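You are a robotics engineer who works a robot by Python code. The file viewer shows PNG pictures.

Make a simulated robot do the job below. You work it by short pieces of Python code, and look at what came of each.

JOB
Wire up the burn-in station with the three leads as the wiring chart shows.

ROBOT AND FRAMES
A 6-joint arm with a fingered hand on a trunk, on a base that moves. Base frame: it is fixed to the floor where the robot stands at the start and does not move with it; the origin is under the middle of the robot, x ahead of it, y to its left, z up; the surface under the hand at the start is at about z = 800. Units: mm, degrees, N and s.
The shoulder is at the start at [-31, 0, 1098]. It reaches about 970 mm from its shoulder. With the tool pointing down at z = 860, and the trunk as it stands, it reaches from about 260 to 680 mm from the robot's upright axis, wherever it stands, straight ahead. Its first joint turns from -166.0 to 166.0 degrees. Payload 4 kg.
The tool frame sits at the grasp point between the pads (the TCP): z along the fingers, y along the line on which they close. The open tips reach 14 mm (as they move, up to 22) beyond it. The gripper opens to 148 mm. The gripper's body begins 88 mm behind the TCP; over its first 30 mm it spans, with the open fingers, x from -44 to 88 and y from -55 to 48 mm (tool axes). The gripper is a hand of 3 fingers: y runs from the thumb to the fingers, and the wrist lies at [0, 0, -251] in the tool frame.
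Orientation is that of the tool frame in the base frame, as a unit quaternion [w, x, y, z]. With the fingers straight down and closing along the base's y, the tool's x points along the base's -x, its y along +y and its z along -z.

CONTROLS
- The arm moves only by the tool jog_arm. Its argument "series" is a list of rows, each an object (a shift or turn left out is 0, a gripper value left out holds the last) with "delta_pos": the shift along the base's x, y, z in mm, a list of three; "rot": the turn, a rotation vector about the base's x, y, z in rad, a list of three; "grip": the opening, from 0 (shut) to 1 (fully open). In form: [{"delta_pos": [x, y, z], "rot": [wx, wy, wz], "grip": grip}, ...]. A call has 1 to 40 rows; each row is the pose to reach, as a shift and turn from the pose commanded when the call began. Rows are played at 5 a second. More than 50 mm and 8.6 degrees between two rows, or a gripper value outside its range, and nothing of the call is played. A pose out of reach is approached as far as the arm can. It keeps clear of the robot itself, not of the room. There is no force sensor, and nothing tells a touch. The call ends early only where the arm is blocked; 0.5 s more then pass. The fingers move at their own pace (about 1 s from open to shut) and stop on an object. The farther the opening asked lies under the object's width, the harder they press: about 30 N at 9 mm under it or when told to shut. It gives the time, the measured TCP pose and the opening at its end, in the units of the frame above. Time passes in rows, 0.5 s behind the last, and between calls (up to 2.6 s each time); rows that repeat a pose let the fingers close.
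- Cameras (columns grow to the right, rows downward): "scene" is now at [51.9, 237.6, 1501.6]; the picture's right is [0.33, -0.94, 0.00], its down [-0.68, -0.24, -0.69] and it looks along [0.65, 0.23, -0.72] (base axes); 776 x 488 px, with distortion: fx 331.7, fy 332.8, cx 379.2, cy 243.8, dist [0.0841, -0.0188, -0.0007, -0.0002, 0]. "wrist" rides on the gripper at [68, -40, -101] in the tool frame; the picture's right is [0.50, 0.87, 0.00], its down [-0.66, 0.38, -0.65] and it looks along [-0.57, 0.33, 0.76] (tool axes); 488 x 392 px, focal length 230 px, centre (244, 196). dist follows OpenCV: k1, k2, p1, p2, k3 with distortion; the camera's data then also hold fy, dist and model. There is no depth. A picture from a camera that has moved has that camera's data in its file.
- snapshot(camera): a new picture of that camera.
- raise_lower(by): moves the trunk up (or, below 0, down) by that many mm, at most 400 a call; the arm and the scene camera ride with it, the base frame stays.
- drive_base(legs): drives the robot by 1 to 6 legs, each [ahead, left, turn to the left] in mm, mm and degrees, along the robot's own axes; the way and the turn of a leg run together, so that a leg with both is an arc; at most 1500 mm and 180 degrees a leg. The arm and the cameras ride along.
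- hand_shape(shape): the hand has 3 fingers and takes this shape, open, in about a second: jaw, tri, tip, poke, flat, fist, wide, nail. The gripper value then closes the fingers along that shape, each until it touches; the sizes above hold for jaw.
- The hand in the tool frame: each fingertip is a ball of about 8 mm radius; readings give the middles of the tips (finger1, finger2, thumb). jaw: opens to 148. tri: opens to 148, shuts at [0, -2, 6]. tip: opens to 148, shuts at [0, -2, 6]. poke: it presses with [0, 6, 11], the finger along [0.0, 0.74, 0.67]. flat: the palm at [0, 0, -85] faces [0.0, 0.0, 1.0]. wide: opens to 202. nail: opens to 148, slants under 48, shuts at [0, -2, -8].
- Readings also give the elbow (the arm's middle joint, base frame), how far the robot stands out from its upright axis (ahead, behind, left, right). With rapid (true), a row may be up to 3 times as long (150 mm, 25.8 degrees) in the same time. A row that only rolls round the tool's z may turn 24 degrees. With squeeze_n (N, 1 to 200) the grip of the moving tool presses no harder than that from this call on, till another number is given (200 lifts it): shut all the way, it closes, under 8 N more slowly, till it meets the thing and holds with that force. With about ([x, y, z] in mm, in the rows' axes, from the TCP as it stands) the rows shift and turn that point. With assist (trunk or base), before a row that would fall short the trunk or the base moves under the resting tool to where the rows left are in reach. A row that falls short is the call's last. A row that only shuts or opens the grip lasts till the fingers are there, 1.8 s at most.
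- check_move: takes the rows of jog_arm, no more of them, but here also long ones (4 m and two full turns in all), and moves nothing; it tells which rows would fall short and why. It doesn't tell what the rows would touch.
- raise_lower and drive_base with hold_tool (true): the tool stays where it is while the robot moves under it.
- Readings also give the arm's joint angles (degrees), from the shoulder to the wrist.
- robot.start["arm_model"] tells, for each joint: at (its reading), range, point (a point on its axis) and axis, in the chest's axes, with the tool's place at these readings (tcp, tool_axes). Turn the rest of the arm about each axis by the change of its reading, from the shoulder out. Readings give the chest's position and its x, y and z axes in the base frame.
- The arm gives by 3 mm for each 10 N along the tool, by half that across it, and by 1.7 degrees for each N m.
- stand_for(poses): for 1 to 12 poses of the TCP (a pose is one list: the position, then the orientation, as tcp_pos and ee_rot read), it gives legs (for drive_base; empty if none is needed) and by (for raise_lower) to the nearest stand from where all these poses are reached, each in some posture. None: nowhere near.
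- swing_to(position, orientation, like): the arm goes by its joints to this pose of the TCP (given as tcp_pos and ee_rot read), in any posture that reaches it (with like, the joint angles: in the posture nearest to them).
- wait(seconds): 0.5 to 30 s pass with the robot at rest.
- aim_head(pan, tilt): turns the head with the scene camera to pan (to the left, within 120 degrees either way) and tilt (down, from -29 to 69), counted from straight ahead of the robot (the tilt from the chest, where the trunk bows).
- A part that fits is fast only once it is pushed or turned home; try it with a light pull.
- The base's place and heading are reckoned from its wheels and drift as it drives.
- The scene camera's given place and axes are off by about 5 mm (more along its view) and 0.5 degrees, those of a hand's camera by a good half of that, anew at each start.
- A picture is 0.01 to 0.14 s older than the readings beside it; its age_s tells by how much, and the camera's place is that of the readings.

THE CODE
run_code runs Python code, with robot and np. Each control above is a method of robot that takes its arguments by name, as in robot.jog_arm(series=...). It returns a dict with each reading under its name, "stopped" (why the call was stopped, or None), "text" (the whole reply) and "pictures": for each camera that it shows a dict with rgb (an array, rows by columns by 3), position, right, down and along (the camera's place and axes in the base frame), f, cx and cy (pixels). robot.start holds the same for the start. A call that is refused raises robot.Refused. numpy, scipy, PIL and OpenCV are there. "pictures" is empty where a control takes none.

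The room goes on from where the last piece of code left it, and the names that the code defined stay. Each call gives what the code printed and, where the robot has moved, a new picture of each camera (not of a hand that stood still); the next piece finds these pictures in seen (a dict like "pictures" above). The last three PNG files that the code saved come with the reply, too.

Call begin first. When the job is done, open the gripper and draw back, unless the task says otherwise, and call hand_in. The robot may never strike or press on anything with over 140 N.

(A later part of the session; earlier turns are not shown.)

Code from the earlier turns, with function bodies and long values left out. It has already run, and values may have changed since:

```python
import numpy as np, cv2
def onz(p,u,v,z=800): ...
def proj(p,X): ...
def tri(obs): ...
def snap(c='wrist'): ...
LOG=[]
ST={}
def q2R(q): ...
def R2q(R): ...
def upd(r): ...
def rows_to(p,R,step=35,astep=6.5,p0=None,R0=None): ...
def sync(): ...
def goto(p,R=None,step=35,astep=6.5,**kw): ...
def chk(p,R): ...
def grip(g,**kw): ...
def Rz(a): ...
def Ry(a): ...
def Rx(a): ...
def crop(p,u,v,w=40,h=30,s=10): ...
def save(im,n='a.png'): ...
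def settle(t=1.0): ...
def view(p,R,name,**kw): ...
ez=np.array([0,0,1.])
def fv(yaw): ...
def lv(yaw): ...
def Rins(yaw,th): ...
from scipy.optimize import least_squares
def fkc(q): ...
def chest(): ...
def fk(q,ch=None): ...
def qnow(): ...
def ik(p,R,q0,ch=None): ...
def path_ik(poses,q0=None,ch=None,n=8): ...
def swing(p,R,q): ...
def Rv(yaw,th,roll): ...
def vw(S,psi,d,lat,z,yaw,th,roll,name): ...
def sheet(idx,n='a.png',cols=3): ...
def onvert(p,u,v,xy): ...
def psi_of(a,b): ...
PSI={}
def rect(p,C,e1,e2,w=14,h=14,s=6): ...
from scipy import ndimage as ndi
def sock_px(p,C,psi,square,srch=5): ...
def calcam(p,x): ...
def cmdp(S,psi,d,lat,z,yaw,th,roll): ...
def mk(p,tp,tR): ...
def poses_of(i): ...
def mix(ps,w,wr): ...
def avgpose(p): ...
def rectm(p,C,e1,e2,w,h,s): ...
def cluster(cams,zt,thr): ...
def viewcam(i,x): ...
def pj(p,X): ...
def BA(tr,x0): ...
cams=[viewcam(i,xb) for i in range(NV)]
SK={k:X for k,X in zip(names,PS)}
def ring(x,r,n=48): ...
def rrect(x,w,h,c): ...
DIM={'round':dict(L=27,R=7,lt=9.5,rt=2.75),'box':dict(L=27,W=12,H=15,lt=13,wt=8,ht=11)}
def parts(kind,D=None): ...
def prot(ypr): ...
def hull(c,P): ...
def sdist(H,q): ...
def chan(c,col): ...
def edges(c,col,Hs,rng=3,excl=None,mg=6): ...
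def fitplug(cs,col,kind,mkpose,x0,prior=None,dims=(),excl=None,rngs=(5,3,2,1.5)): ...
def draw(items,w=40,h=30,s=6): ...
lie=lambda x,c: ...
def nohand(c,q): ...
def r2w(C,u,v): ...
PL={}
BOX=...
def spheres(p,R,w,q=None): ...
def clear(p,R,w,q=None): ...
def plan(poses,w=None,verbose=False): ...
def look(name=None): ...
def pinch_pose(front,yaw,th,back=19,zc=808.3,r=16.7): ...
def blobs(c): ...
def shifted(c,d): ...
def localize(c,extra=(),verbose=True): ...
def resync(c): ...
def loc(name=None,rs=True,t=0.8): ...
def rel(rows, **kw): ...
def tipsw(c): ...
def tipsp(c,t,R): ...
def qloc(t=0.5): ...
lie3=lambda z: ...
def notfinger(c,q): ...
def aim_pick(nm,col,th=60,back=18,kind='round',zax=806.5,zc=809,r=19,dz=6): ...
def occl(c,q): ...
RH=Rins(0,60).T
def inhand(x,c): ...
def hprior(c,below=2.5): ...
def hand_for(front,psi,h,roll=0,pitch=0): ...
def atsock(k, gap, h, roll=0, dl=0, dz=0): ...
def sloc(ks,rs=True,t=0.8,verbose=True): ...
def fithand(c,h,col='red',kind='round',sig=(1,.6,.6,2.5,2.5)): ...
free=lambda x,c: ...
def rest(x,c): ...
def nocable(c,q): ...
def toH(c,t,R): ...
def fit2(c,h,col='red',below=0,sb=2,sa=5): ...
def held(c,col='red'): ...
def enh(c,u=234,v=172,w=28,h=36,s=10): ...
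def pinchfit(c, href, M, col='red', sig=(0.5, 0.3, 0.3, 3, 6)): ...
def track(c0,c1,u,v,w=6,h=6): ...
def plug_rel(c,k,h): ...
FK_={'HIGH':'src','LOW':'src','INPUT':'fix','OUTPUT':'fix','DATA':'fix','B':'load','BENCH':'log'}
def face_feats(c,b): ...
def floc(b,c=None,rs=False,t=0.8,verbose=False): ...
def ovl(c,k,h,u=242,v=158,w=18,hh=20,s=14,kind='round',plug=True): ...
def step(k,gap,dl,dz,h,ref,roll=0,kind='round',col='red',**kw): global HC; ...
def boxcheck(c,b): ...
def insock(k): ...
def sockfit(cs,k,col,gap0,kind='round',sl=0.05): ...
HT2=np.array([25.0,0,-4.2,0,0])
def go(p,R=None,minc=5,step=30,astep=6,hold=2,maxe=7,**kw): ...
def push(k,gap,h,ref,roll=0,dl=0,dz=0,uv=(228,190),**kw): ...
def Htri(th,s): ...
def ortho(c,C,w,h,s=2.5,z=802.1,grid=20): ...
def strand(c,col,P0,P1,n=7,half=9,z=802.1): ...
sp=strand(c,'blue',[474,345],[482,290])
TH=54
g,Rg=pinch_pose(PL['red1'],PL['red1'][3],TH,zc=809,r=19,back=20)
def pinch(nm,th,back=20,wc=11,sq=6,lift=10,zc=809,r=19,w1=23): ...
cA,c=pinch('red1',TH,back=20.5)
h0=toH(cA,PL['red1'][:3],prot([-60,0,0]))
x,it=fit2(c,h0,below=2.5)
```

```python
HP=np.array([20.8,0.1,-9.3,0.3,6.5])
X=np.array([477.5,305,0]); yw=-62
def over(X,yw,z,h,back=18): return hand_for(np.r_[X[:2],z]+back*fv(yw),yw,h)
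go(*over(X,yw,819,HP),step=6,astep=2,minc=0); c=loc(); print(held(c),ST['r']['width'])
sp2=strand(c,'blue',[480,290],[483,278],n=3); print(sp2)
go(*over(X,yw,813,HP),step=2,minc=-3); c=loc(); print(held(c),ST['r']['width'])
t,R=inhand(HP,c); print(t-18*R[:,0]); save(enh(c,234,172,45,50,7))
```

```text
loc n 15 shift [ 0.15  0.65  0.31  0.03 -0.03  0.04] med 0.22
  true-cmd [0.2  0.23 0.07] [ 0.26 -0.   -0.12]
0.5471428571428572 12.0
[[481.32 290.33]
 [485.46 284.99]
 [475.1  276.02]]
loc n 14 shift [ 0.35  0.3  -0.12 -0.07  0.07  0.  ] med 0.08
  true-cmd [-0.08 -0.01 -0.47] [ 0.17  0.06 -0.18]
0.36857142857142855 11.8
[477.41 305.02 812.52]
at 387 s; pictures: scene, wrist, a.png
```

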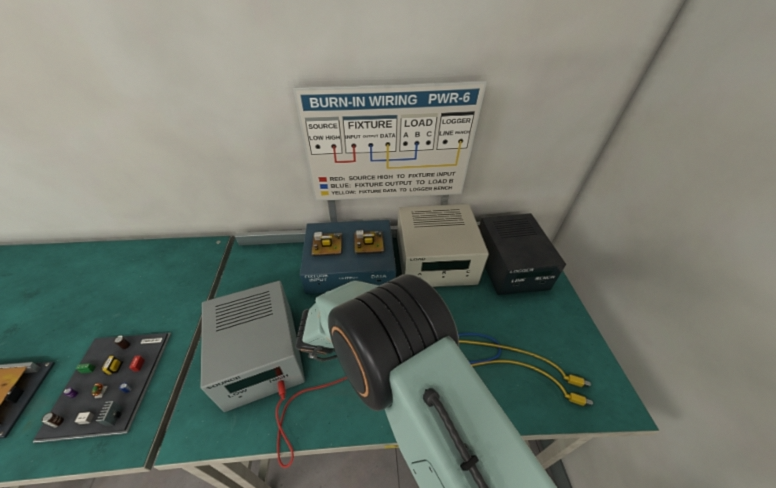

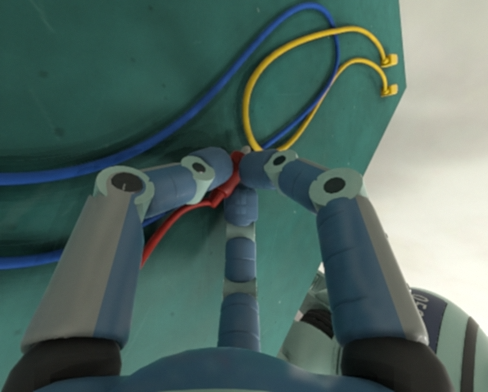

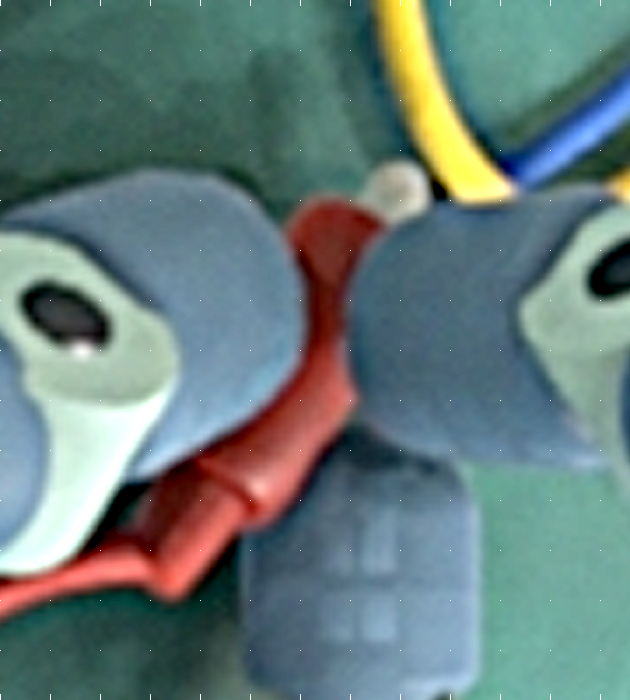

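```python
p,R=over(X,yw,810.0,HP); go(p,R,step=1,minc=-5); c=loc(rs=False); a=enh(c,234,172,32,40,6); print(tipsw(c)[:,2])
grip(18/148); c=loc(rs=False,t=1.2); b=enh(c,234,172,32,40,6); print(ST['r']['width'],tipsw(c)[:,2])
dz=tipsw(c)[1:,2].mean()-808.3; go(p-[0,0,dz],R,step=1.5,minc=-6); c=loc(rs=False); print(tipsw(c)[:,2])
x5,sd,it2,e=fitplug([c],'red','round',free,[*(X[:2]+18*fv(yw)[:2]),810.3,yw,0],excl=occl,rngs=(4,3,2,1.5),prior=lambda x:np.r_[(x[3]-yw)/5,x[4]/8]); print(x5,sd,tipsp(c,x5[:3],prot([x5[3],x5[4],0])).round(1).tolist())
save(np.hstack([a,b,enh(c,234,172,32,40,6),draw(it2,32,40,6)]))
```

```text
loc n 10 shift [ 0.73  0.32 -0.44 -0.05  0.04  0.03] med 0.08
  true-cmd [-0.68 -0.19  0.5 ] [-0.23 -0.1  -0.17]
[828.66 813.19 813.55]
loc n 11 shift [ 0.7   0.11 -0.67 -0.06 -0.02  0.08] med 0.17
  true-cmd [-0.48 -0.63 -0.11] [-0.24 -0.16 -0.11]
16.4 [831.03 811.74 811.44]
loc n 13 shift [ 0.14  0.03 -0.04 -0.11 -0.   -0.05] med 0.23
  true-cmd [-0.28 -0.71  0.48] [-0.26 -0.13 -0.18]
[828.33 809.04 808.6 ]
[491.2  292.59 812.23 -51.02  -6.96] [0.19 0.95 0.84 3.02 3.13] [[-7.3, -6.1, 15.3], [-21.9, -17.9, -5.9], [-16.4, 10.5, -5.7]]
at 394 s; pictures: scene, wrist, a.png
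```

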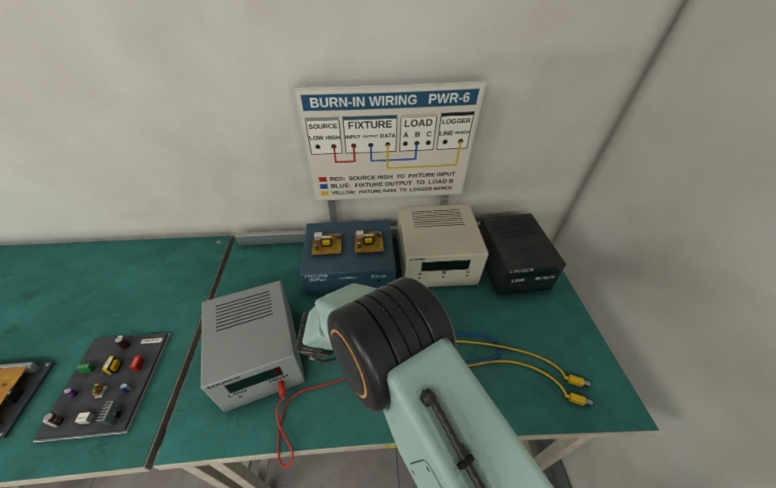

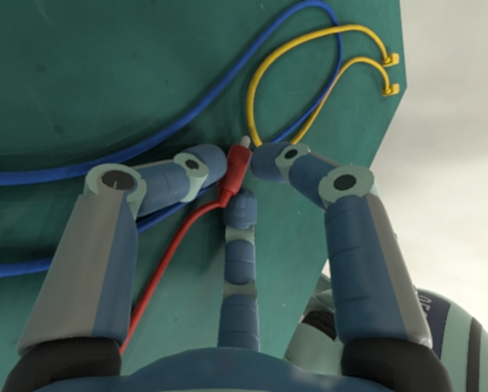

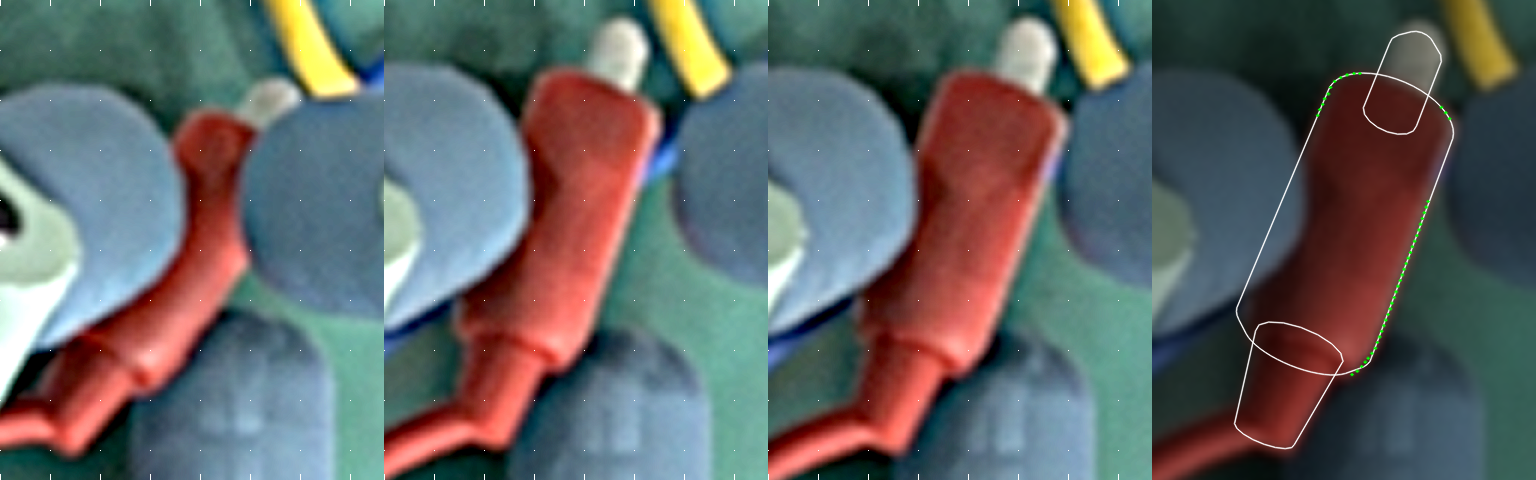

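```python
def edges_gen(c,H,g,ok_fn,rng,mg):
    d=np.roll(H,-1,0)-H; ln=np.linalg.norm(d,axis=1); cs=np.r_[0,np.cumsum(ln)]; t=np.arange(0,cs[-1],1.0); j=np.searchsorted(cs,t,'right')-1
    q=H[j]+d[j]*((t-cs[j])/ln[j])[:,None]; n=np.c_[d[j,1],-d[j,0]]/ln[j,None]; ok=ok_fn(q); q,n=q[ok],n[ok]
    if not len(q): return np.zeros((0,2))
    ts=np.arange(-rng-1,rng+1.01,.25); P=q[:,None]+ts[None,:,None]*n[:,None]; pr=ndi.map_coordinates(g,[P[...,1],P[...,0]],order=3,mode='nearest')
    gr=-ndi.gaussian_filter1d(pr,2.5,axis=1,order=1,mode='nearest')*4; k=np.argmax(gr[:,4:-4],1)+4; I=np.arange(len(q)); a,b,cc=gr[I,k-1],gr[I,k],gr[I,k+1]
    good=(b>mg)&(b>=a)&(b>=cc); off=ts[k]+0.25*0.5*(a-cc)/np.minimum(a-2*b+cc,-1e-6); return (q+n*off[:,None])[good]
def fingermask(c,dil=7):
    im=c['rgb'].astype(np.float32); m=((im[...,2]>im[...,1]*1.1)&(im[...,2]<im[...,1]*1.6)&(im[...,2]>im[...,0]*1.2)).astype(np.uint8)
    m=cv2.morphologyEx(m,cv2.MORPH_OPEN,np.ones((5,5))); T=pj(c,tipsw(c)); vv,uu=np.mgrid[:392,:488]
    m[(np.abs(uu-T[1,0])<18)&(vv>T[1,1]-19)]=0
    return cv2.dilate(m,cv2.getStructuringElement(cv2.MORPH_ELLIPSE,(dil,dil)))
def fitfull(cs,col,kind,mkpose,x0,prior=None,rngs=(4,3,2,1.5,1.2),use=(0,1,2)):
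    x=np.array(x0,float); PP=parts(kind); FM=[fingermask(c) for c in cs]
    def Hs(x,c): t,R=mkpose(x,c); return [hull(c,P@R.T+t) for P in PP]
    for rng in rngs:
        E=[]
        for c,fm in zip(cs,FM):
            im=c['rgb'].astype(np.float32); H=Hs(x,c); vis=lambda q:fm[np.clip(np.round(q[:,1]).astype(int),0,391),np.clip(np.round(q[:,0]).astype(int),0,487)]==0
            gb={'red':im[...,0]-0.4*im[...,1]-0.3*im[...,2],'blue':im[...,2]-0.8*im[...,1],'yellow':im[...,0]-0.6*im[...,2]}[col]; gt=im[...,0]-0.3*im[...,1]
            t,R=mkpose(x,c); end=pj(c,t-(DIM[kind]['L']+9)*R[:,0])[0]
            E.append([edges_gen(c,H[0],gb,lambda q:vis(q)&(sdist(H[1],q)>1.5)&(sdist(H[2],q)>2),rng,5),
                      edges_gen(c,H[1],gt,lambda q:vis(q)&(sdist(H[0],q)>2),rng,6) if 1 in use else np.zeros((0,2)),
                      edges_gen(c,H[2],gb,lambda q:vis(q)&(sdist(H[0],q)>2)&(np.linalg.norm(q-end,axis=1)>6.5),rng,6) if 2 in use else np.zeros((0,2))])
        def res(x):
            r=[sdist(H,e)/sg for c,Ec in zip(cs,E) for H,e,sg in zip(Hs(x,c),Ec,(.3,.3,.5)) if len(e)]
            if prior: r.append(prior(x))
            return np.concatenate(r)
        s=least_squares(res,x,loss='soft_l1'); x=s.x
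    sd=np.sqrt(np.diag(np.linalg.pinv(s.jac.T@s.jac)))
    return x,sd,[(c,Hs(x,c),np.vstack(Ec)) for c,Ec in zip(cs,E)],np.median(np.abs(s.fun))*.3
x5,sd,it2,e=fitfull([LOG[-2],c],'red','round',free,[491,293,811,-48,0]); print(x5,sd,e,tipsp(c,x5[:3],prot([x5[3],x5[4],0])).round(1).tolist())
x6,sd,it3,e=fitfull([c],'red','round',free,x5); print(x6,sd,e)
save(np.hstack([draw(it2,32,40,7),draw(it3,32,40,7)]))
```

```text
[491.74 292.15 812.21 -47.56  -3.71] [0.05 0.27 0.27 0.38 0.44] 0.16924999124000809 [[-7.4, -5.9, 15.7], [-23.9, -16.7, -4.7], [-16.7, 11.4, -4.7]]
[491.65 292.11 812.4  -48.08  -3.24] [0.07 0.35 0.35 0.5  0.58] 0.07338102817209347
at 394 s; pictures: a.png
```

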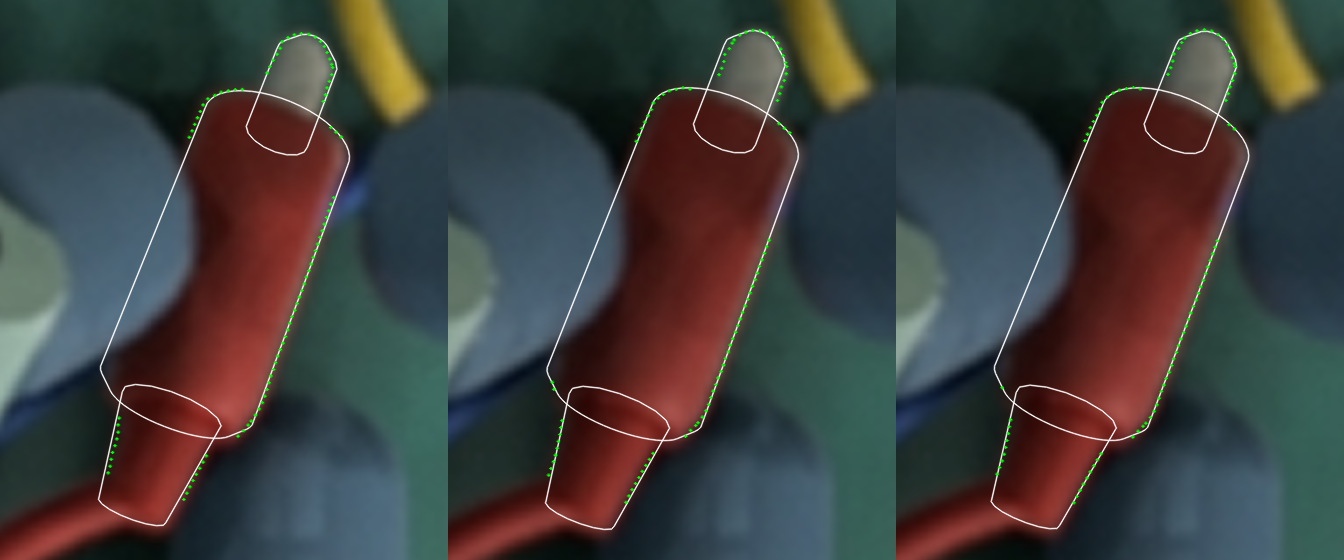

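```python
resync(c)
Mw=tipsw(c)[1:].mean(0); Rr=Rz(12)
p2=Mw+Rr@(ST['cp']-Mw)+0.8*lv(-50); R2=Rr@ST['cR']
go(p2+[0,0,0.3],R2,astep=3,minc=-6); c=loc(rs=False); x5,sd,it2,e=fitfull([c],'red','round',free,x5); print(x5,tipsp(c,x5[:3],prot([x5[3],x5[4],0])).round(1).tolist(),tipsw(c)[:,2])
rel([(p2+[0,0,-0.7],10),(p2+[0,0,-1.7],None),(p2+[0,0,-1.7],None)],squeeze_n=8); cA=loc(rs=False,t=2); print(ST['r']['width'],tipsw(cA)[:,2])
go(p2+[0,0,16],R2,minc=-10,step=3); c=loc(); print(ST['r']['width'],(c['tips']@RH).round(1).tolist())
def fit3(c,h,col='red',below=0,sb=2,sa=8,kind='round',use=(0,1,2)):
    T=c['tips']@RH; M=(T[1]+T[2])/2
    def pr(x):
        l=prot([x[3],x[4],0]).T@(M-x[:3]); return np.array([l[1]/0.4,(l[2]-below)/sb,(x[3]-h[3])/sa,(x[4]-h[4])/sa])
    x,sd,it,e=fitfull([c],col,kind,inhand,h,prior=pr,use=use); print('inhand',x,sd,round(e,2),len(it[0][2]),'tips in plug frame',((T-x[:3])@prot([x[3],x[4],0])).round(1).tolist()); return x,it
h,it=fit3(c,toH(cA,x5[:3],prot([x5[3],x5[4],0])),below=-2)
save(np.hstack([draw(it2,30,38,7),enh(cA,234,172,30,38,7),draw(it,30,38,7)]))
```

```text
loc n 16 shift [ 0.37  0.24 -0.31 -0.05  0.02  0.05] med 0.21
  true-cmd [-0.48  1.11  0.42] [-0.1  -0.02  0.35]
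[493.34 294.13 811.13 -43.75  -8.22] [[-9.5, -3.7, 16.7], [-22.3, -17.3, -5.3], [-19.2, 11.5, -4.6]] [829.07 809.07 809.36]
loc n 13 shift [ 1.05  0.4  -0.63  0.01  0.01  0.08] med 0.19
  true-cmd [0.62 0.82 0.27] [-0.04 -0.17  0.37]
15.1 [821.98 809.23 808.6 ]
loc n 19 shift [ 0.29 -0.11 -0.28 -0.04  0.06  0.01] med 0.26
  true-cmd [0.91 0.77 0.45] [-0.05  0.03  0.32]
14.5 [[8.1, 1.2, 6.9], [1.2, -11.5, -8.5], [0.8, 13.3, -8.5]]
inhand [22.15  2.28 -8.05  2.39 -5.73] [0.47 0.3  0.49 0.58 0.56] 0.15 51 tips in plug frame [[-15.5, -0.5, 13.5], [-21.3, -12.9, -2.6], [-20.7, 11.9, -2.6]]
at 401 s; pictures: scene, wrist, a.png
```

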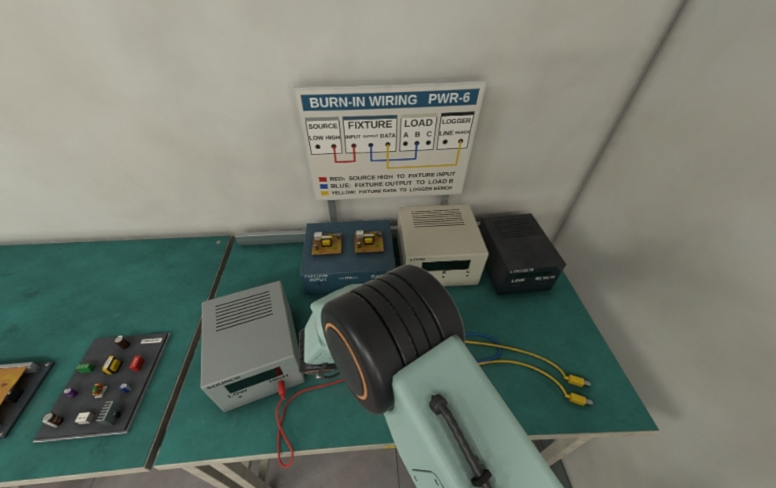

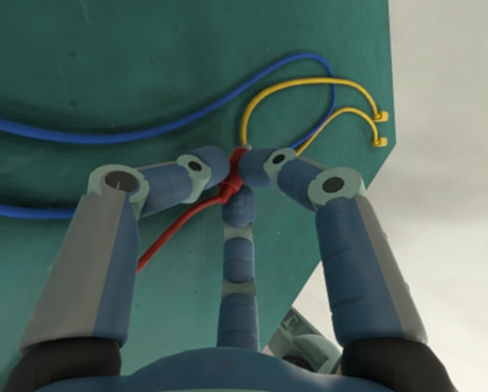

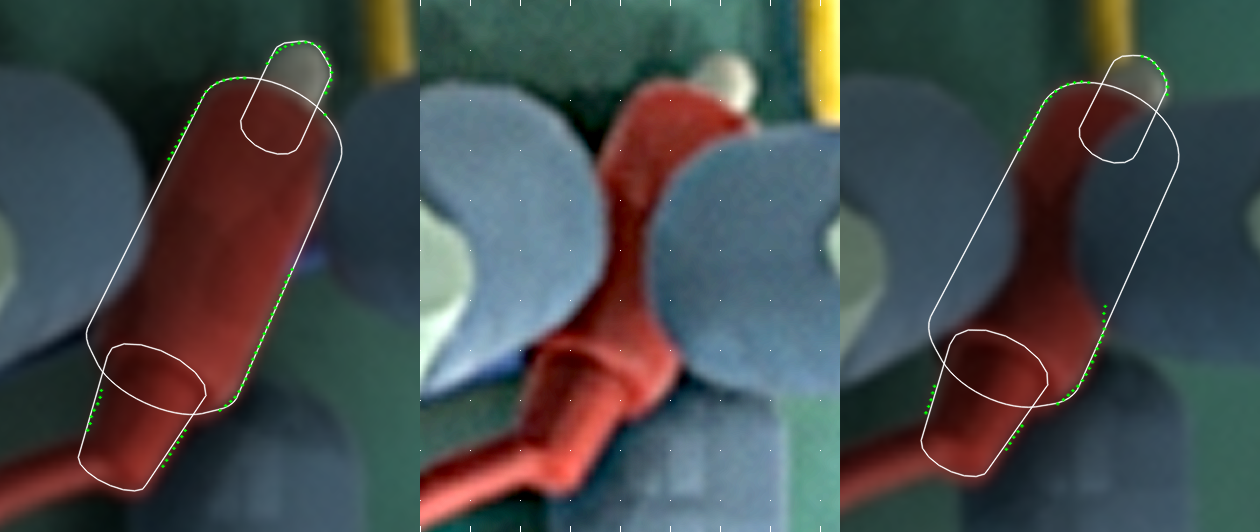

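```python
HP=h.copy()
for roll in (0,30,45,60):
    for hh in (HP,Htri(80,20)):
        o=[]
        for gap in (35,0):
            p,R=atsock('INPUT',gap,hh,roll=roll); q,_=ik(p,R,np.array([-50,60,85,50,-40,30.])); o.append([(round(float(a)),b,c_) for a,b,c_ in clear(p,R,14,q) if c_!='fix'][:2])
        print(roll,round(hh[4]),q.round(0),o)
```

```text
0 -6 [-57.  68.  81.  51. -48.  33.] [[(-31, 'fl2', 'src'), (-18, 'cam', 'src')], [(-23, 'wrist', 'src'), (-23, 'fl2', 'src')]]
0 -20 [-57.  75.  80.  39. -65.  42.] [[(-45, 'cam', 'src'), (-20, 'fl2', 'src')], [(-42, 'cam', 'src'), (-23, 'fl2', 'src')]]
30 -6 [-52.  66.  88.  26. -49.  78.] [[(8, 'thkn', 'src'), (9, 'thbase', 'src')], [(11, 'f2kn', 'table'), (14, 'wrist', 'src')]]
30 -20 [-55.  74.  82.  31. -66.  76.] [[(-12, 'cam', 'src'), (-5, 'fl2', 'src')], [(-6, 'fl2', 'src'), (-3, 'f2kn', 'table')]]
45 -6 [-50.  67.  89.  15. -53.  99.] [[(2, 'f2kn', 'table'), (14, 'thkn', 'src')], [(2, 'f2kn', 'table'), (16, 'f2dj', 'table')]]
45 -20 [-54.  75.  83.  27. -68.  93.] [[(-10, 'f2kn', 'table'), (1, 'thbase', 'src')], [(-10, 'f2kn', 'table'), (1, 'fl2', 'src')]]
60 -6 [-48.  69.  89.   7. -59. 117.] [[(-5, 'f2kn', 'table'), (11, 'f2pr', 'table')], [(-5, 'f2kn', 'table'), (11, 'f2pr', 'table')]]
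60 -20 [-54.  76.  82.  24. -70. 109.] [[(-13, 'f2kn', 'table'), (-3, 'f2base', 'table')], [(-13, 'f2kn', 'table'), (-3, 'f2base', 'table')]]
at 401 s; pictures: none, as the robot has not moved
```

```python
def boxpts(b):
    C,psi,W,Dp,top=BOX[b]; return np.array([[*(C+fv(psi)*d+lv(psi)*l)[:2],z] for z in (800,top) for d,l in ((0,-W/2),(0,W/2),(Dp,W/2),(Dp,-W/2))])
def drawbox(c,bs):
    im=cv2.resize(c['rgb'],None,fx=1.5,fy=1.5,interpolation=cv2.INTER_CUBIC)
    for b in bs:
        P=boxpts(b)
        for i,j in [(0,1),(1,2),(2,3),(3,0),(4,5),(5,6),(6,7),(7,4),(0,4),(1,5),(2,6),(3,7)]:
            X=P[i]+np.linspace(0,1,40)[:,None]*(P[j]-P[i]); X=X[(X-c['position'])@c['along']>15]
            for u,v in (pj(c,X)+.5)*1.5-.5:
                if abs(u)<2000 and abs(v)<2000: cv2.circle(im,(int(round(u)),int(round(v))),1,(255,0,255),-1)
    return im
save(np.vstack([np.hstack([drawbox(cams[11],['src','fix']),drawbox(cams[12],['src','fix'])]),np.hstack([drawbox(cams[16],['src','fix']),drawbox(cams[14],['src'])])]))
```

```text
at 401 s; pictures: a.png
```

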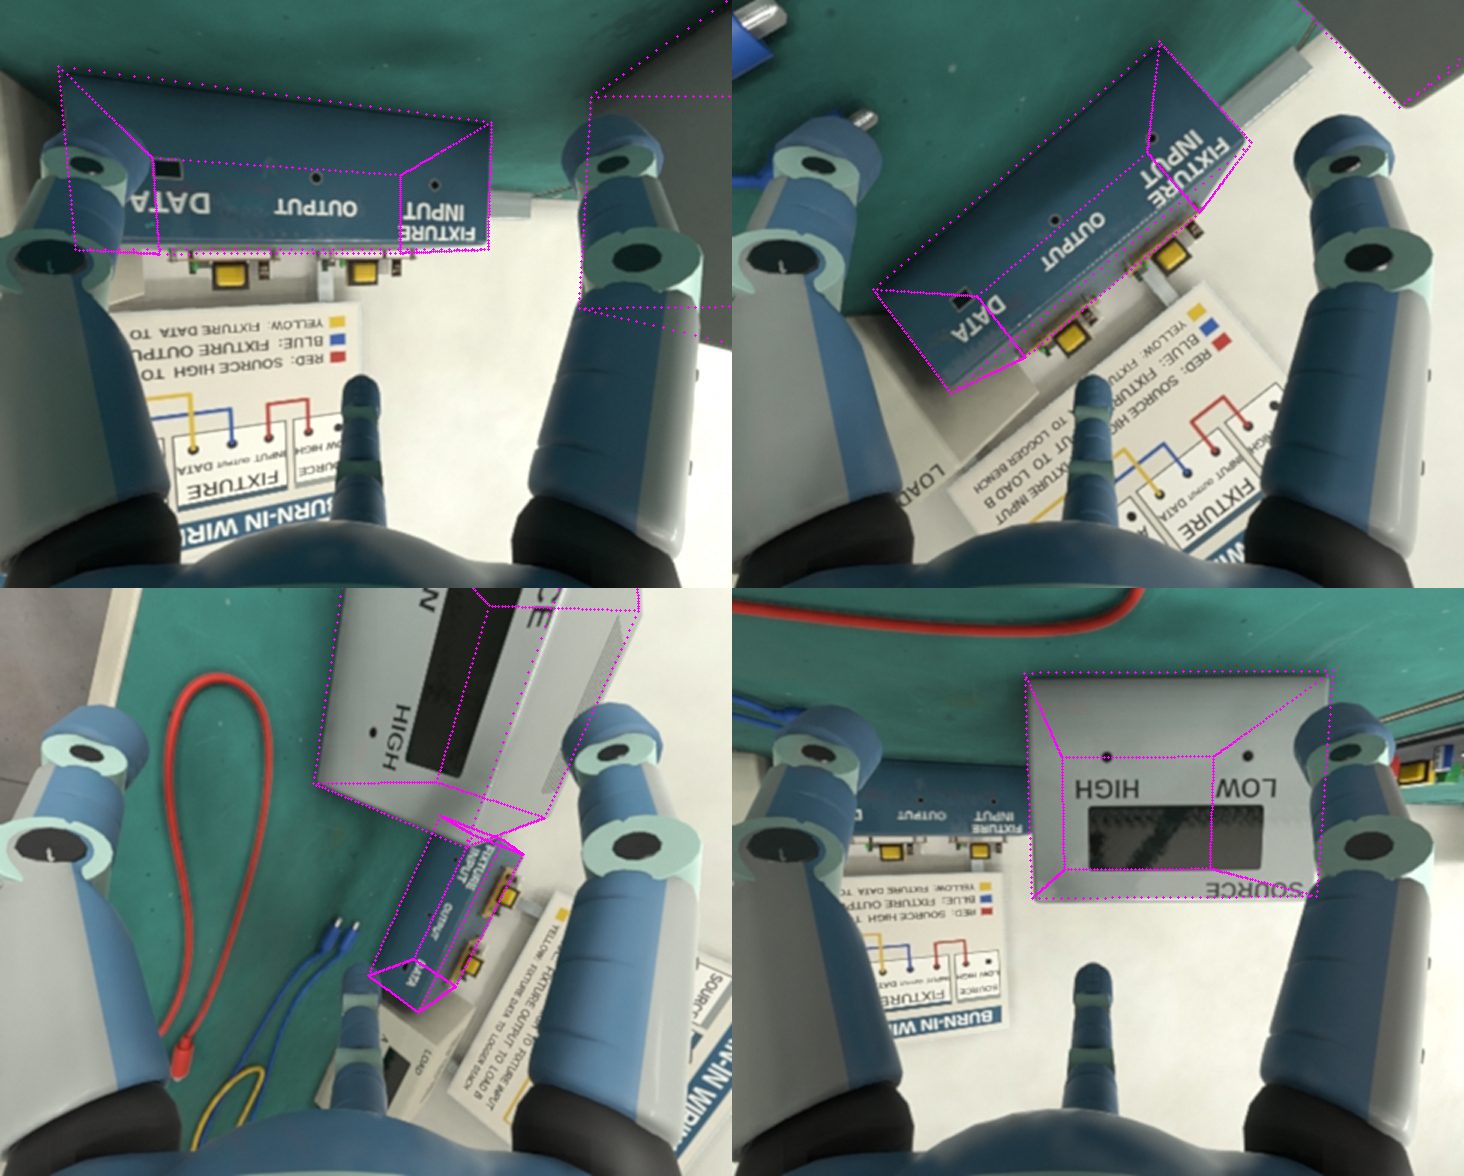

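```python
BOX['src']=(BOX['src'][0],39.3,169,198,930)
RO=34
W=[(ST['cp']+[0,0,30],ST['cR']),hand_for([520,360,865],-15,HP),hand_for([545,450,868],22,HP,roll=20),atsock('INPUT',25,HP,roll=RO,dl=-50,dz=15),atsock('INPUT',25,HP,roll=RO)]
print(plan(W,verbose=True)); ims=[]
for p,R in W:
    go(p,R,step=10,astep=2.5,hold=1,minc=3); c=look(); print(ST['r']['width'],round(held(c),2)); ims.append(crop(c,234,172,35,35,4))
    if held(c)<0.15: break
c=floc('fix',rs=True,verbose=True); h,it=fit3(c,HP,below=-2.5); save(np.hstack(ims)); save(draw(it,50,50,7),'b.png')
```

```text
[477.94 307.12 865.23] [-54.  57.  93. 117. -68.  33.] 32.5 ('thtip', 'table') None
[497.51 364.62 870.79] [-58.  58. 104.  81. -68.  44.] 42.7 ('wrist', 'src') None
[524.97 438.4  872.98] [-46.  55. 116.  19. -63.  76.] 41.0 ('f2kn', 'table') None
[547.71 527.42 863.76] [-48.  61. 100.  17. -55.  88.] 23.2 ('f2kn', 'table') None
[528.58 573.62 848.76] [-53.  65.  93.  23. -53.  85.] 8.2 ('f2kn', 'table') None
((np.float64(8.188608456662223), 'f2kn', 'table'), None)
14.6 0.52
15.7 0.57
15.2 0.57
14.7 0.56
14.7 0.58
loc n 33 shift [-0.08 -0.09  0.48  0.11  0.05  0.02] med 0.08
inhand [23.22  3.96 -6.35  8.59  0.46] [0.48 1.61 2.29 4.44 6.03] 0.14 34 tips in plug frame [[-15.9, -0.3, 13.3], [-24.6, -12.3, -1.6], [-20.9, 11.6, -1.8]]
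at 415 s; pictures: scene, wrist, a.png, b.png
```

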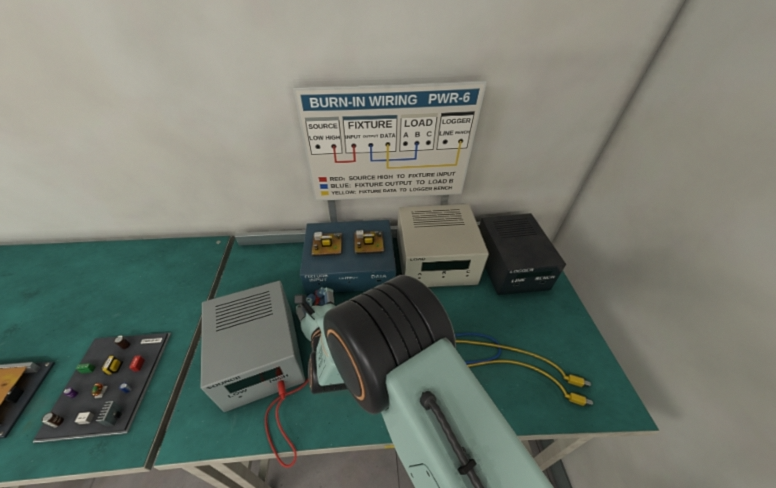

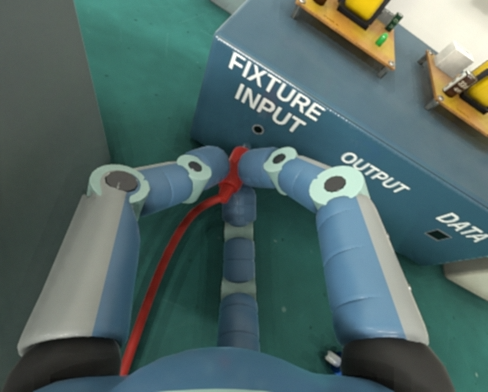

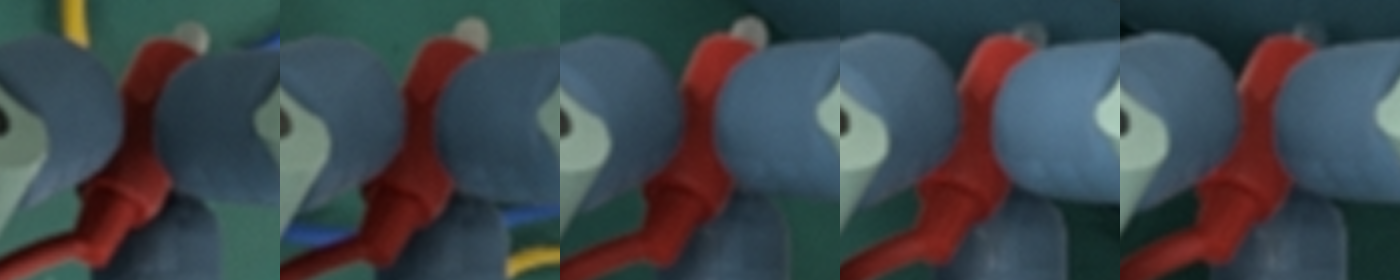

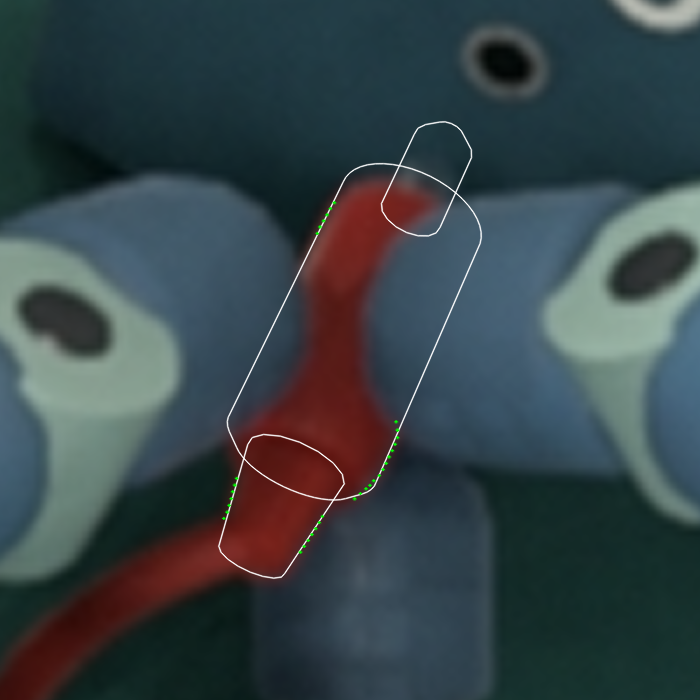

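```python
_fm=fingermask
FMO=[None]
def fingermask(c,dil=7): return _fm(c,dil) if FMO[0] is None else FMO[0]
FMO[0]=_fm(LOG[-5]); FMO[0][:146]=0
h=HP; its=[]
for k in LOG[-6:]:
    h,it=fit3(k,h,below=-2.5,use=(0,1,2) if len(its)<3 else (0,2),sa=12); its.append(it[0]); print('    tip',h[:3]+9.5*prot([h[3],h[4],0])[:,0])
save(np.hstack([draw([its[i]],26,36,7) for i in (1,2,3,5)]))
```

```text
inhand [22.02  2.35 -7.79  2.84 -5.44] [0.46 0.3  0.48 0.55 0.56] 0.12 55 tips in plug frame [[-15.6, -1.0, 12.8], [-21.3, -12.8, -2.7], [-20.5, 11.0, -2.5]]
    tip [31.46  2.82 -8.69]
inhand [22.86  2.02 -8.17  5.11 -4.38] [0.34 0.22 0.34 0.44 0.51] 0.11 56 tips in plug frame [[-16.9, -0.1, 13.0], [-22.9, -12.4, -1.4], [-20.9, 12.2, -1.7]]
    tip [32.29  2.87 -8.9 ]
inhand [23.23  2.21 -8.5   4.55 -6.2 ] [0.33 0.21 0.34 0.43 0.46] 0.1 56 tips in plug frame [[-16.2, 0.5, 13.3], [-23.3, -12.1, -1.9], [-21.4, 11.8, -2.1]]
    tip [32.64  2.96 -9.53]
inhand [23.42  1.69 -9.32  3.03 -6.51] [0.4  0.26 0.45 0.83 1.05] 0.11 40 tips in plug frame [[-17.7, 0.5, 14.3], [-23.4, -12.3, -1.5], [-21.9, 11.8, -1.5]]
    tip [ 32.85   2.19 -10.4 ]
inhand [23.15  1.84 -9.23  3.28 -6.62] [0.44 0.28 0.48 0.89 1.1 ] 0.15 41 tips in plug frame [[-17.5, 0.4, 14.2], [-23.1, -12.4, -1.6], [-21.6, 11.7, -1.6]]
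    tip [ 32.58   2.38 -10.32]
inhand [23.23  1.72 -9.46  2.23 -8.16] [0.59 0.35 0.61 1.05 1.18] 0.15 38 tips in plug frame [[-18.0, 0.2, 13.9], [-23.0, -12.7, -2.0], [-21.9, 11.4, -2.0]]
    tip [ 32.62   2.09 -10.8 ]
at 415 s; pictures: a.png
```

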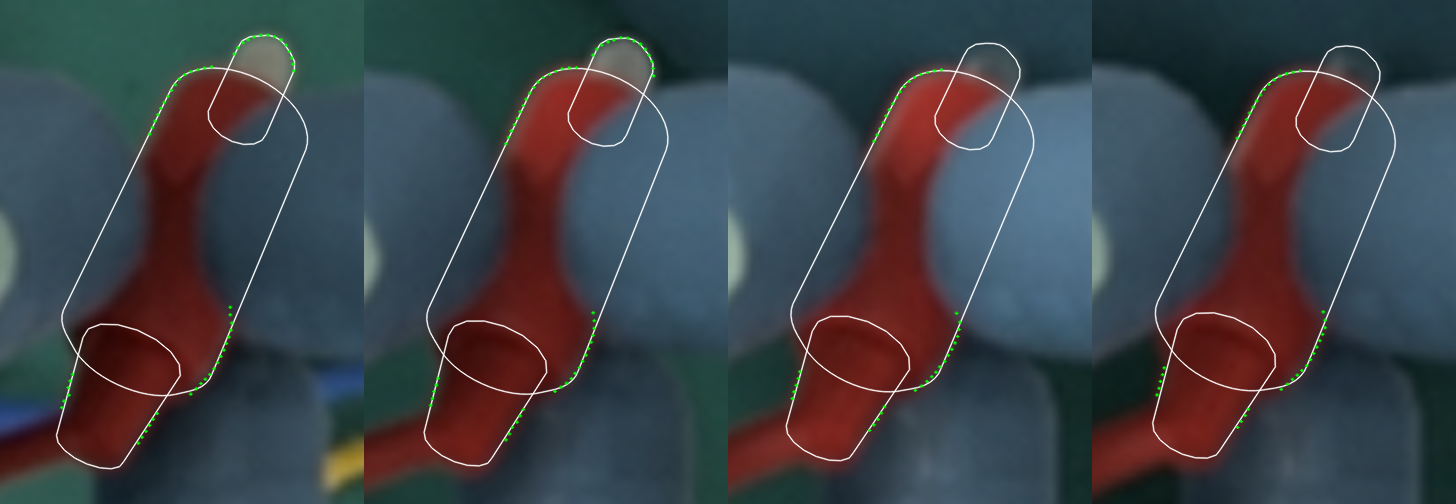

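```python
HP=np.array([23.1,1.9,-9.1,3.2,-7.3]); M=np.array([1.2,0.6,-8.3])
def align(k,gap,h,roll,tol=0.45,n=3,**kw):
    for i in range(n):
        go(*atsock(k,gap,h,roll=roll),minc=-3,step=3,astep=2,**kw); c=floc(FK_[k],rs=True); t,R=inhand(h,c); r=prot([PSI[k],0,0]).T@(t-SK[k]); print('  front rel',r)
        if np.linalg.norm(r[1:])<tol: break
    return c
def stp(k,gap,h,roll,col,dl=0,dz=0,kind='round',**kw):
    global HC
    go(*atsock(k,gap,h,roll=roll,dl=dl,dz=dz),minc=-20,step=1.5,maxe=14,**kw); c=floc(FK_[k],t=0.5)
    R0=prot([h[3],h[4],h[5] if len(h)>5 else 0]); off=R0.T@(h[:3]-M)
    def toh(x): R=prot([h[3]+x[3],h[4]+x[4],h[5] if len(h)>5 else 0]); return np.r_[M+R@(off+x[:3]),h[3]+x[3],h[4]+x[4],h[5:]]
    x,sd,it,e=fitfull([c],col,kind,lambda x,c:inhand(toh(x),c),ST['dx'],prior=lambda x:x/np.array([4,.4,.5,3,4]),use=(0,2)); HC=toh(x); ST['dx']=x
    Rs=prot([PSI[k],0,0]); t0=Rs.T@(inhand(h,c)[0]-SK[k]); t,R=inhand(HC,c); t1=Rs.T@(t-SK[k]); d=np.degrees((Rs.T@R[:,0])[1:]); lag=-t0[0]-gap
    print((gap,dl,dz),'hand',t0.round(1),'lag',round(lag,1),'slip',x.round(1),'PLUG front',t1.round(1),'ang',d.round(1),'w',ST['r']['width']); ims.append(ovl(c,k,HC,238,165,20,36,7,kind)); return c,lag,-t1[0]
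c=align('INPUT',15,HP,RO); ims=[]; ST['dx']=np.zeros(5)
for gap in (12,9.5,7.5):
    c,lag,gp=stp('INPUT',gap,HP,RO,'red')
save(np.hstack(ims))
```

```text
front rel [-15.27  -1.38   0.1 ]
  front rel [-14.16  -0.42   0.41]
  front rel [-15.17   0.64  -0.91]
(12, 0, 0) hand [-12.8  -0.4  -0. ] lag 0.8 slip [-0.4  0.1 -0.1  0.2 -1.6] PLUG front [-13.2   0.1  -0.5] ang [ 1.  -1.4] w 15.1
(9.5, 0, 0) hand [-10.6   0.6   0.1] lag 1.1 slip [-0.5  0.1 -0.1  0.3 -1.5] PLUG front [-11.1   1.1  -0.3] ang [ 1.1 -1.2] w 15.1
(7.5, 0, 0) hand [-9.1  0.5  0.3] lag 1.6 slip [-0.4  0.2 -0.  -0.9  0.5] PLUG front [-9.6  0.3  0.4] ang [-1.  -0.2] w 15.0
at 424 s; pictures: scene, wrist, a.png
```

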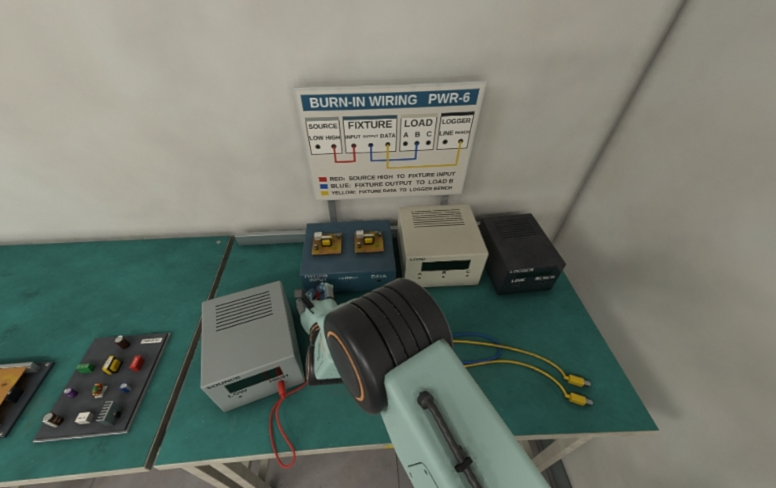

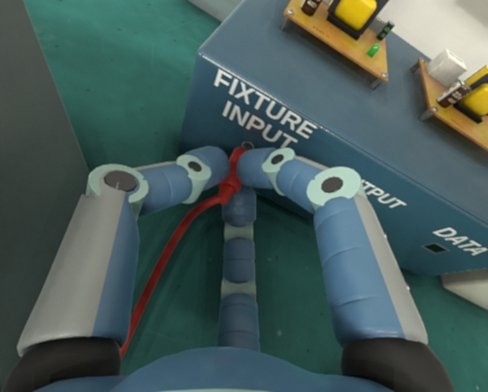

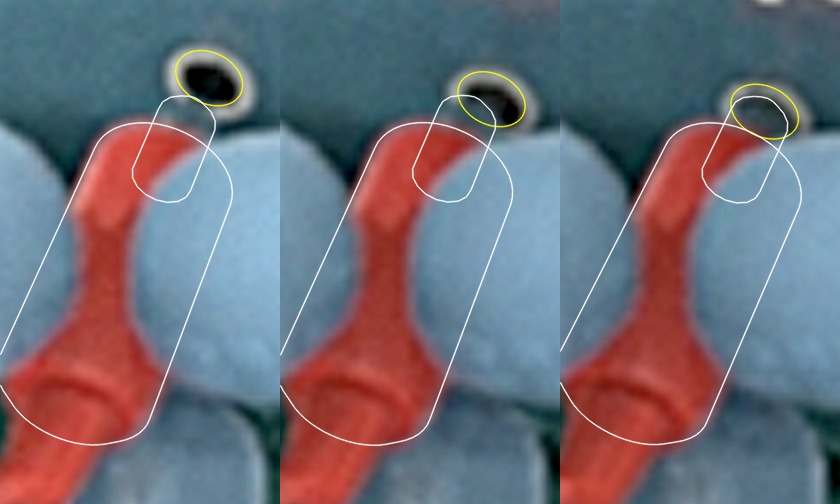

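```python
ims=[]
for gap in (5,2.5,0):
    c,lag,gp=stp('INPUT',gap,HP,RO,'red',dl=-0.3)
    if lag>6 or ST['dx'][0]<-4: break
boxcheck(c,'fix'); save(np.hstack(ims))
```

```text
(5, -0.3, 0) hand [-7.3  0.7  0. ] lag 2.3 slip [-1.   0.3 -0.3 -0.9  2.3] PLUG front [-8.3  0.4  0.5] ang [-2.   1.1] w 14.2
(2.5, -0.3, 0) hand [-5.2  1.   0.2] lag 2.7 slip [-1.6  0.1  0.1 -1.6  1. ] PLUG front [-6.8  0.5  0.3] ang [-1.7 -0.4] w 15.3
(0, -0.3, 0) hand [-4.   1.2  0.1] lag 4.0 slip [-1.9  0.2 -0.1 -1.3  2.3] PLUG front [-6.1  0.5  0.5] ang [-2.3  0.8] w 15.0
face px offset vs bench [0.32 0.19] 16
at 429 s; pictures: scene, wrist, a.png
```

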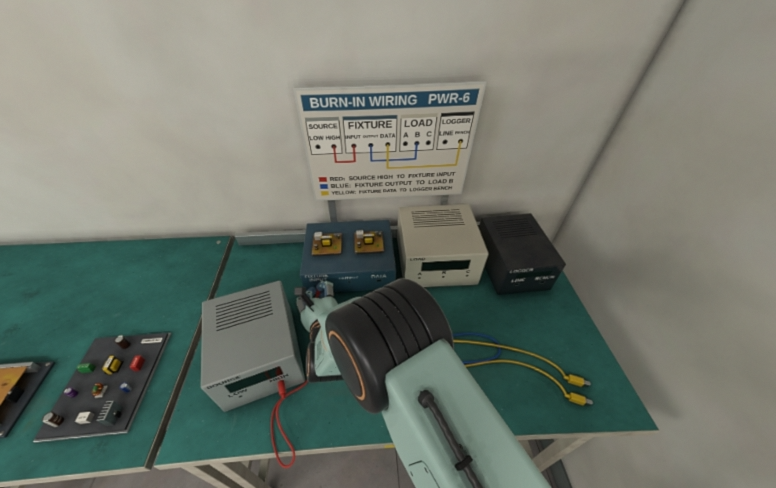

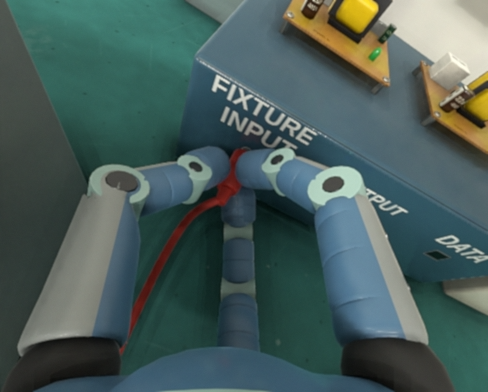

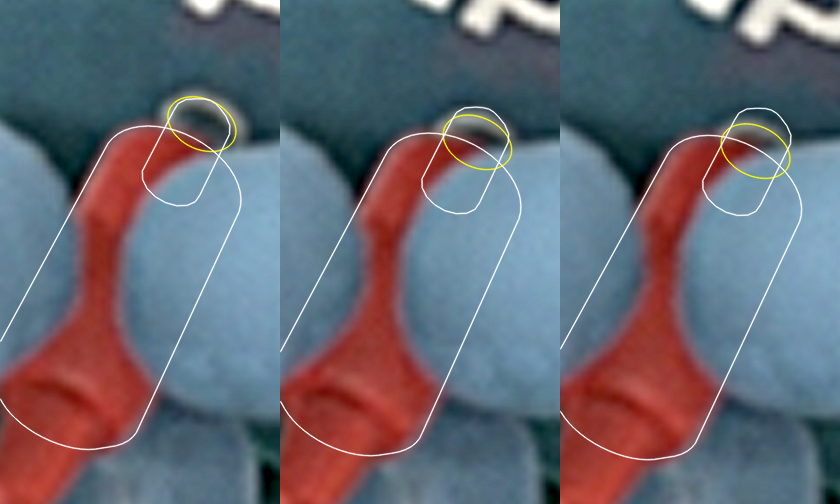

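```python
ims=[]
grip(0,squeeze_n=13); settle(0.8)
for gap in (-2,-4.5,-7,-9):
    c,lag,gp=stp('INPUT',gap,HP,RO,'red',dl=-1.3)
    if lag>8 or ST['dx'][0]<-5.5 or gp<0.7: break
boxcheck(c,'fix'); save(np.hstack(ims))
```

```text
(-2, -1.3, 0) hand [-3.  -0.6  0.9] lag 5.0 slip [-2.5 -0.   0.1  0.5 -1.9] PLUG front [-5.5 -0.2  0.5] ang [ 1.6 -1.6] w 16.4
(-4.5, -1.3, 0) hand [ 0.6 -0.2  0.9] lag 3.9 slip [-2.4 -0.2  0.2  0.3 -1.8] PLUG front [-1.7 -0.   0.5] ang [ 1.4 -1.5] w 16.1
(-7, -1.3, 0) hand [1.4 0.  0.8] lag 5.6 slip [-2.5 -0.1 -0.  -0.4 -1.2] PLUG front [-1.1  0.1  0.3] ang [ 0.5 -1.5] w 15.1
(-9, -1.3, 0) hand [ 1.9 -0.   1. ] lag 7.1 slip [-3.2 -0.   0.  -0.3 -1.4] PLUG front [-1.3  0.1  0.5] ang [ 0.6 -1.5] w 16.0
face px offset vs bench [0.45 0.04] 15
at 437 s; pictures: scene, wrist, a.png
```

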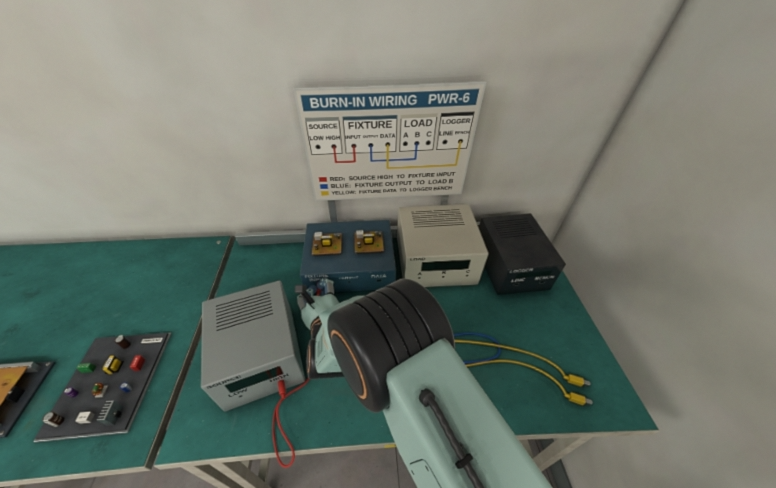

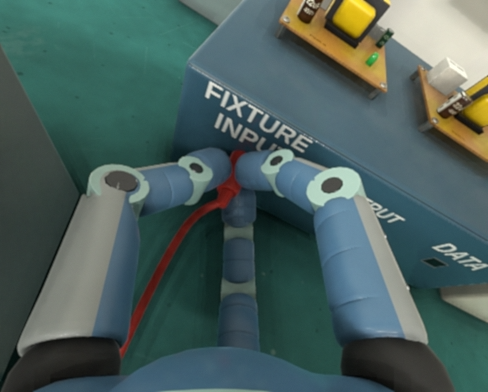

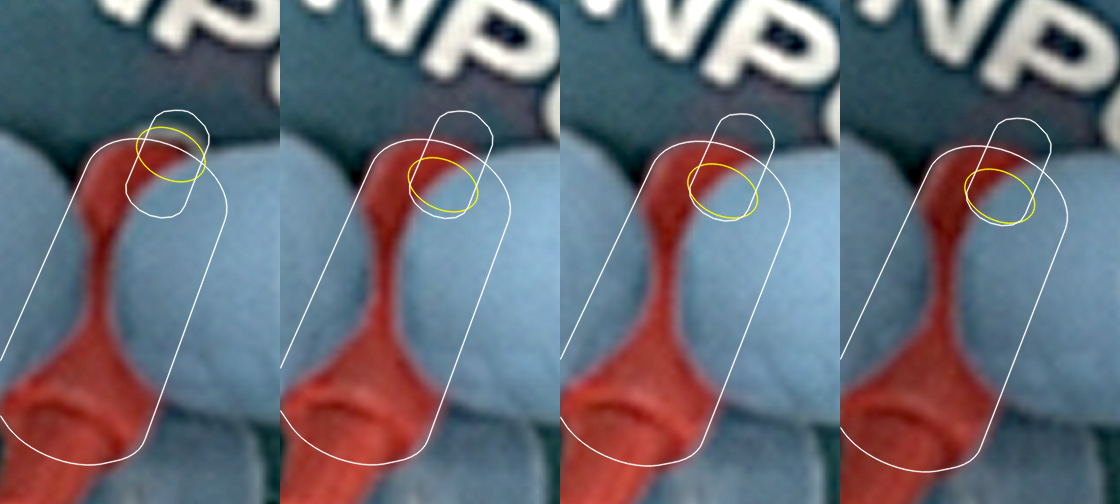

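```python
go(*atsock('INPUT',-1.5,HP,roll=RO,dl=-0.5),minc=-20,step=2,maxe=14); grip(28/148); settle(1)
FMO[0]=None
go(*atsock('INPUT',5,HP,roll=RO,dl=-1),minc=-20,step=3); c=floc('fix',rs=True)
def handmask(c,dil=2):
    # thumb and finger1 as projected capsules
    m=np.zeros((392,488),np.uint8); T=c['tips']
    for i,a in ((0,30),(2,-90)):
        e=fv(a); tip=T[i]; dj=tip+15*e-20*ez
        for t in np.linspace(0,1,6):
            X=c['ap']+c['aR']@(tip+(dj-tip)*t); uv=pj(c,X)[0]; cv2.circle(m,(int(round(uv[0])),int(round(uv[1]))),int(9.3*230/((X-c['position'])@c['along'])+dil),1,-1)
    return m
def seated(cs,k,col,gap0=0.5,kind='round',roll=0):
    its=[];FMO[0]=handmask(cs[0])
    def mkp(x,c): return SK[k]+prot([PSI[k],0,0])@np.array([-x[0],x[3],x[4]]),prot([PSI[k]+x[1],x[2],roll])
    x,sd,it,e=fitfull(cs,col,kind,mkp,[gap0,0,0,0,0],prior=lambda x:np.r_[x[1:3]/2,x[3:5]/0.03],use=(0,2)); FMO[0]=None; print(k,'gap,yaw,pitch',x[:3],sd[:3],round(e,2)); return x,it
x,it=seated([c],'INPUT','red'); save(np.hstack([draw(it,35,35,8),enh(c,242,160,35,35,8)]))
hi=[k for k in LOG if np.linalg.norm(k['tp']-atsock('HIGH',6,HT2)[0])<3 and k['tips'][0,0]>20][-1]; x,it=seated([hi],'HIGH','red')
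```

```text
INPUT gap,yaw,pitch [ 0.97  0.43 -2.74] [0.19 0.22 1.13] 0.28
HIGH gap,yaw,pitch [ 0.4  -0.18 -0.01] [0.19 0.62 0.84] 0.12
at 443 s; pictures: scene, wrist, a.png
```

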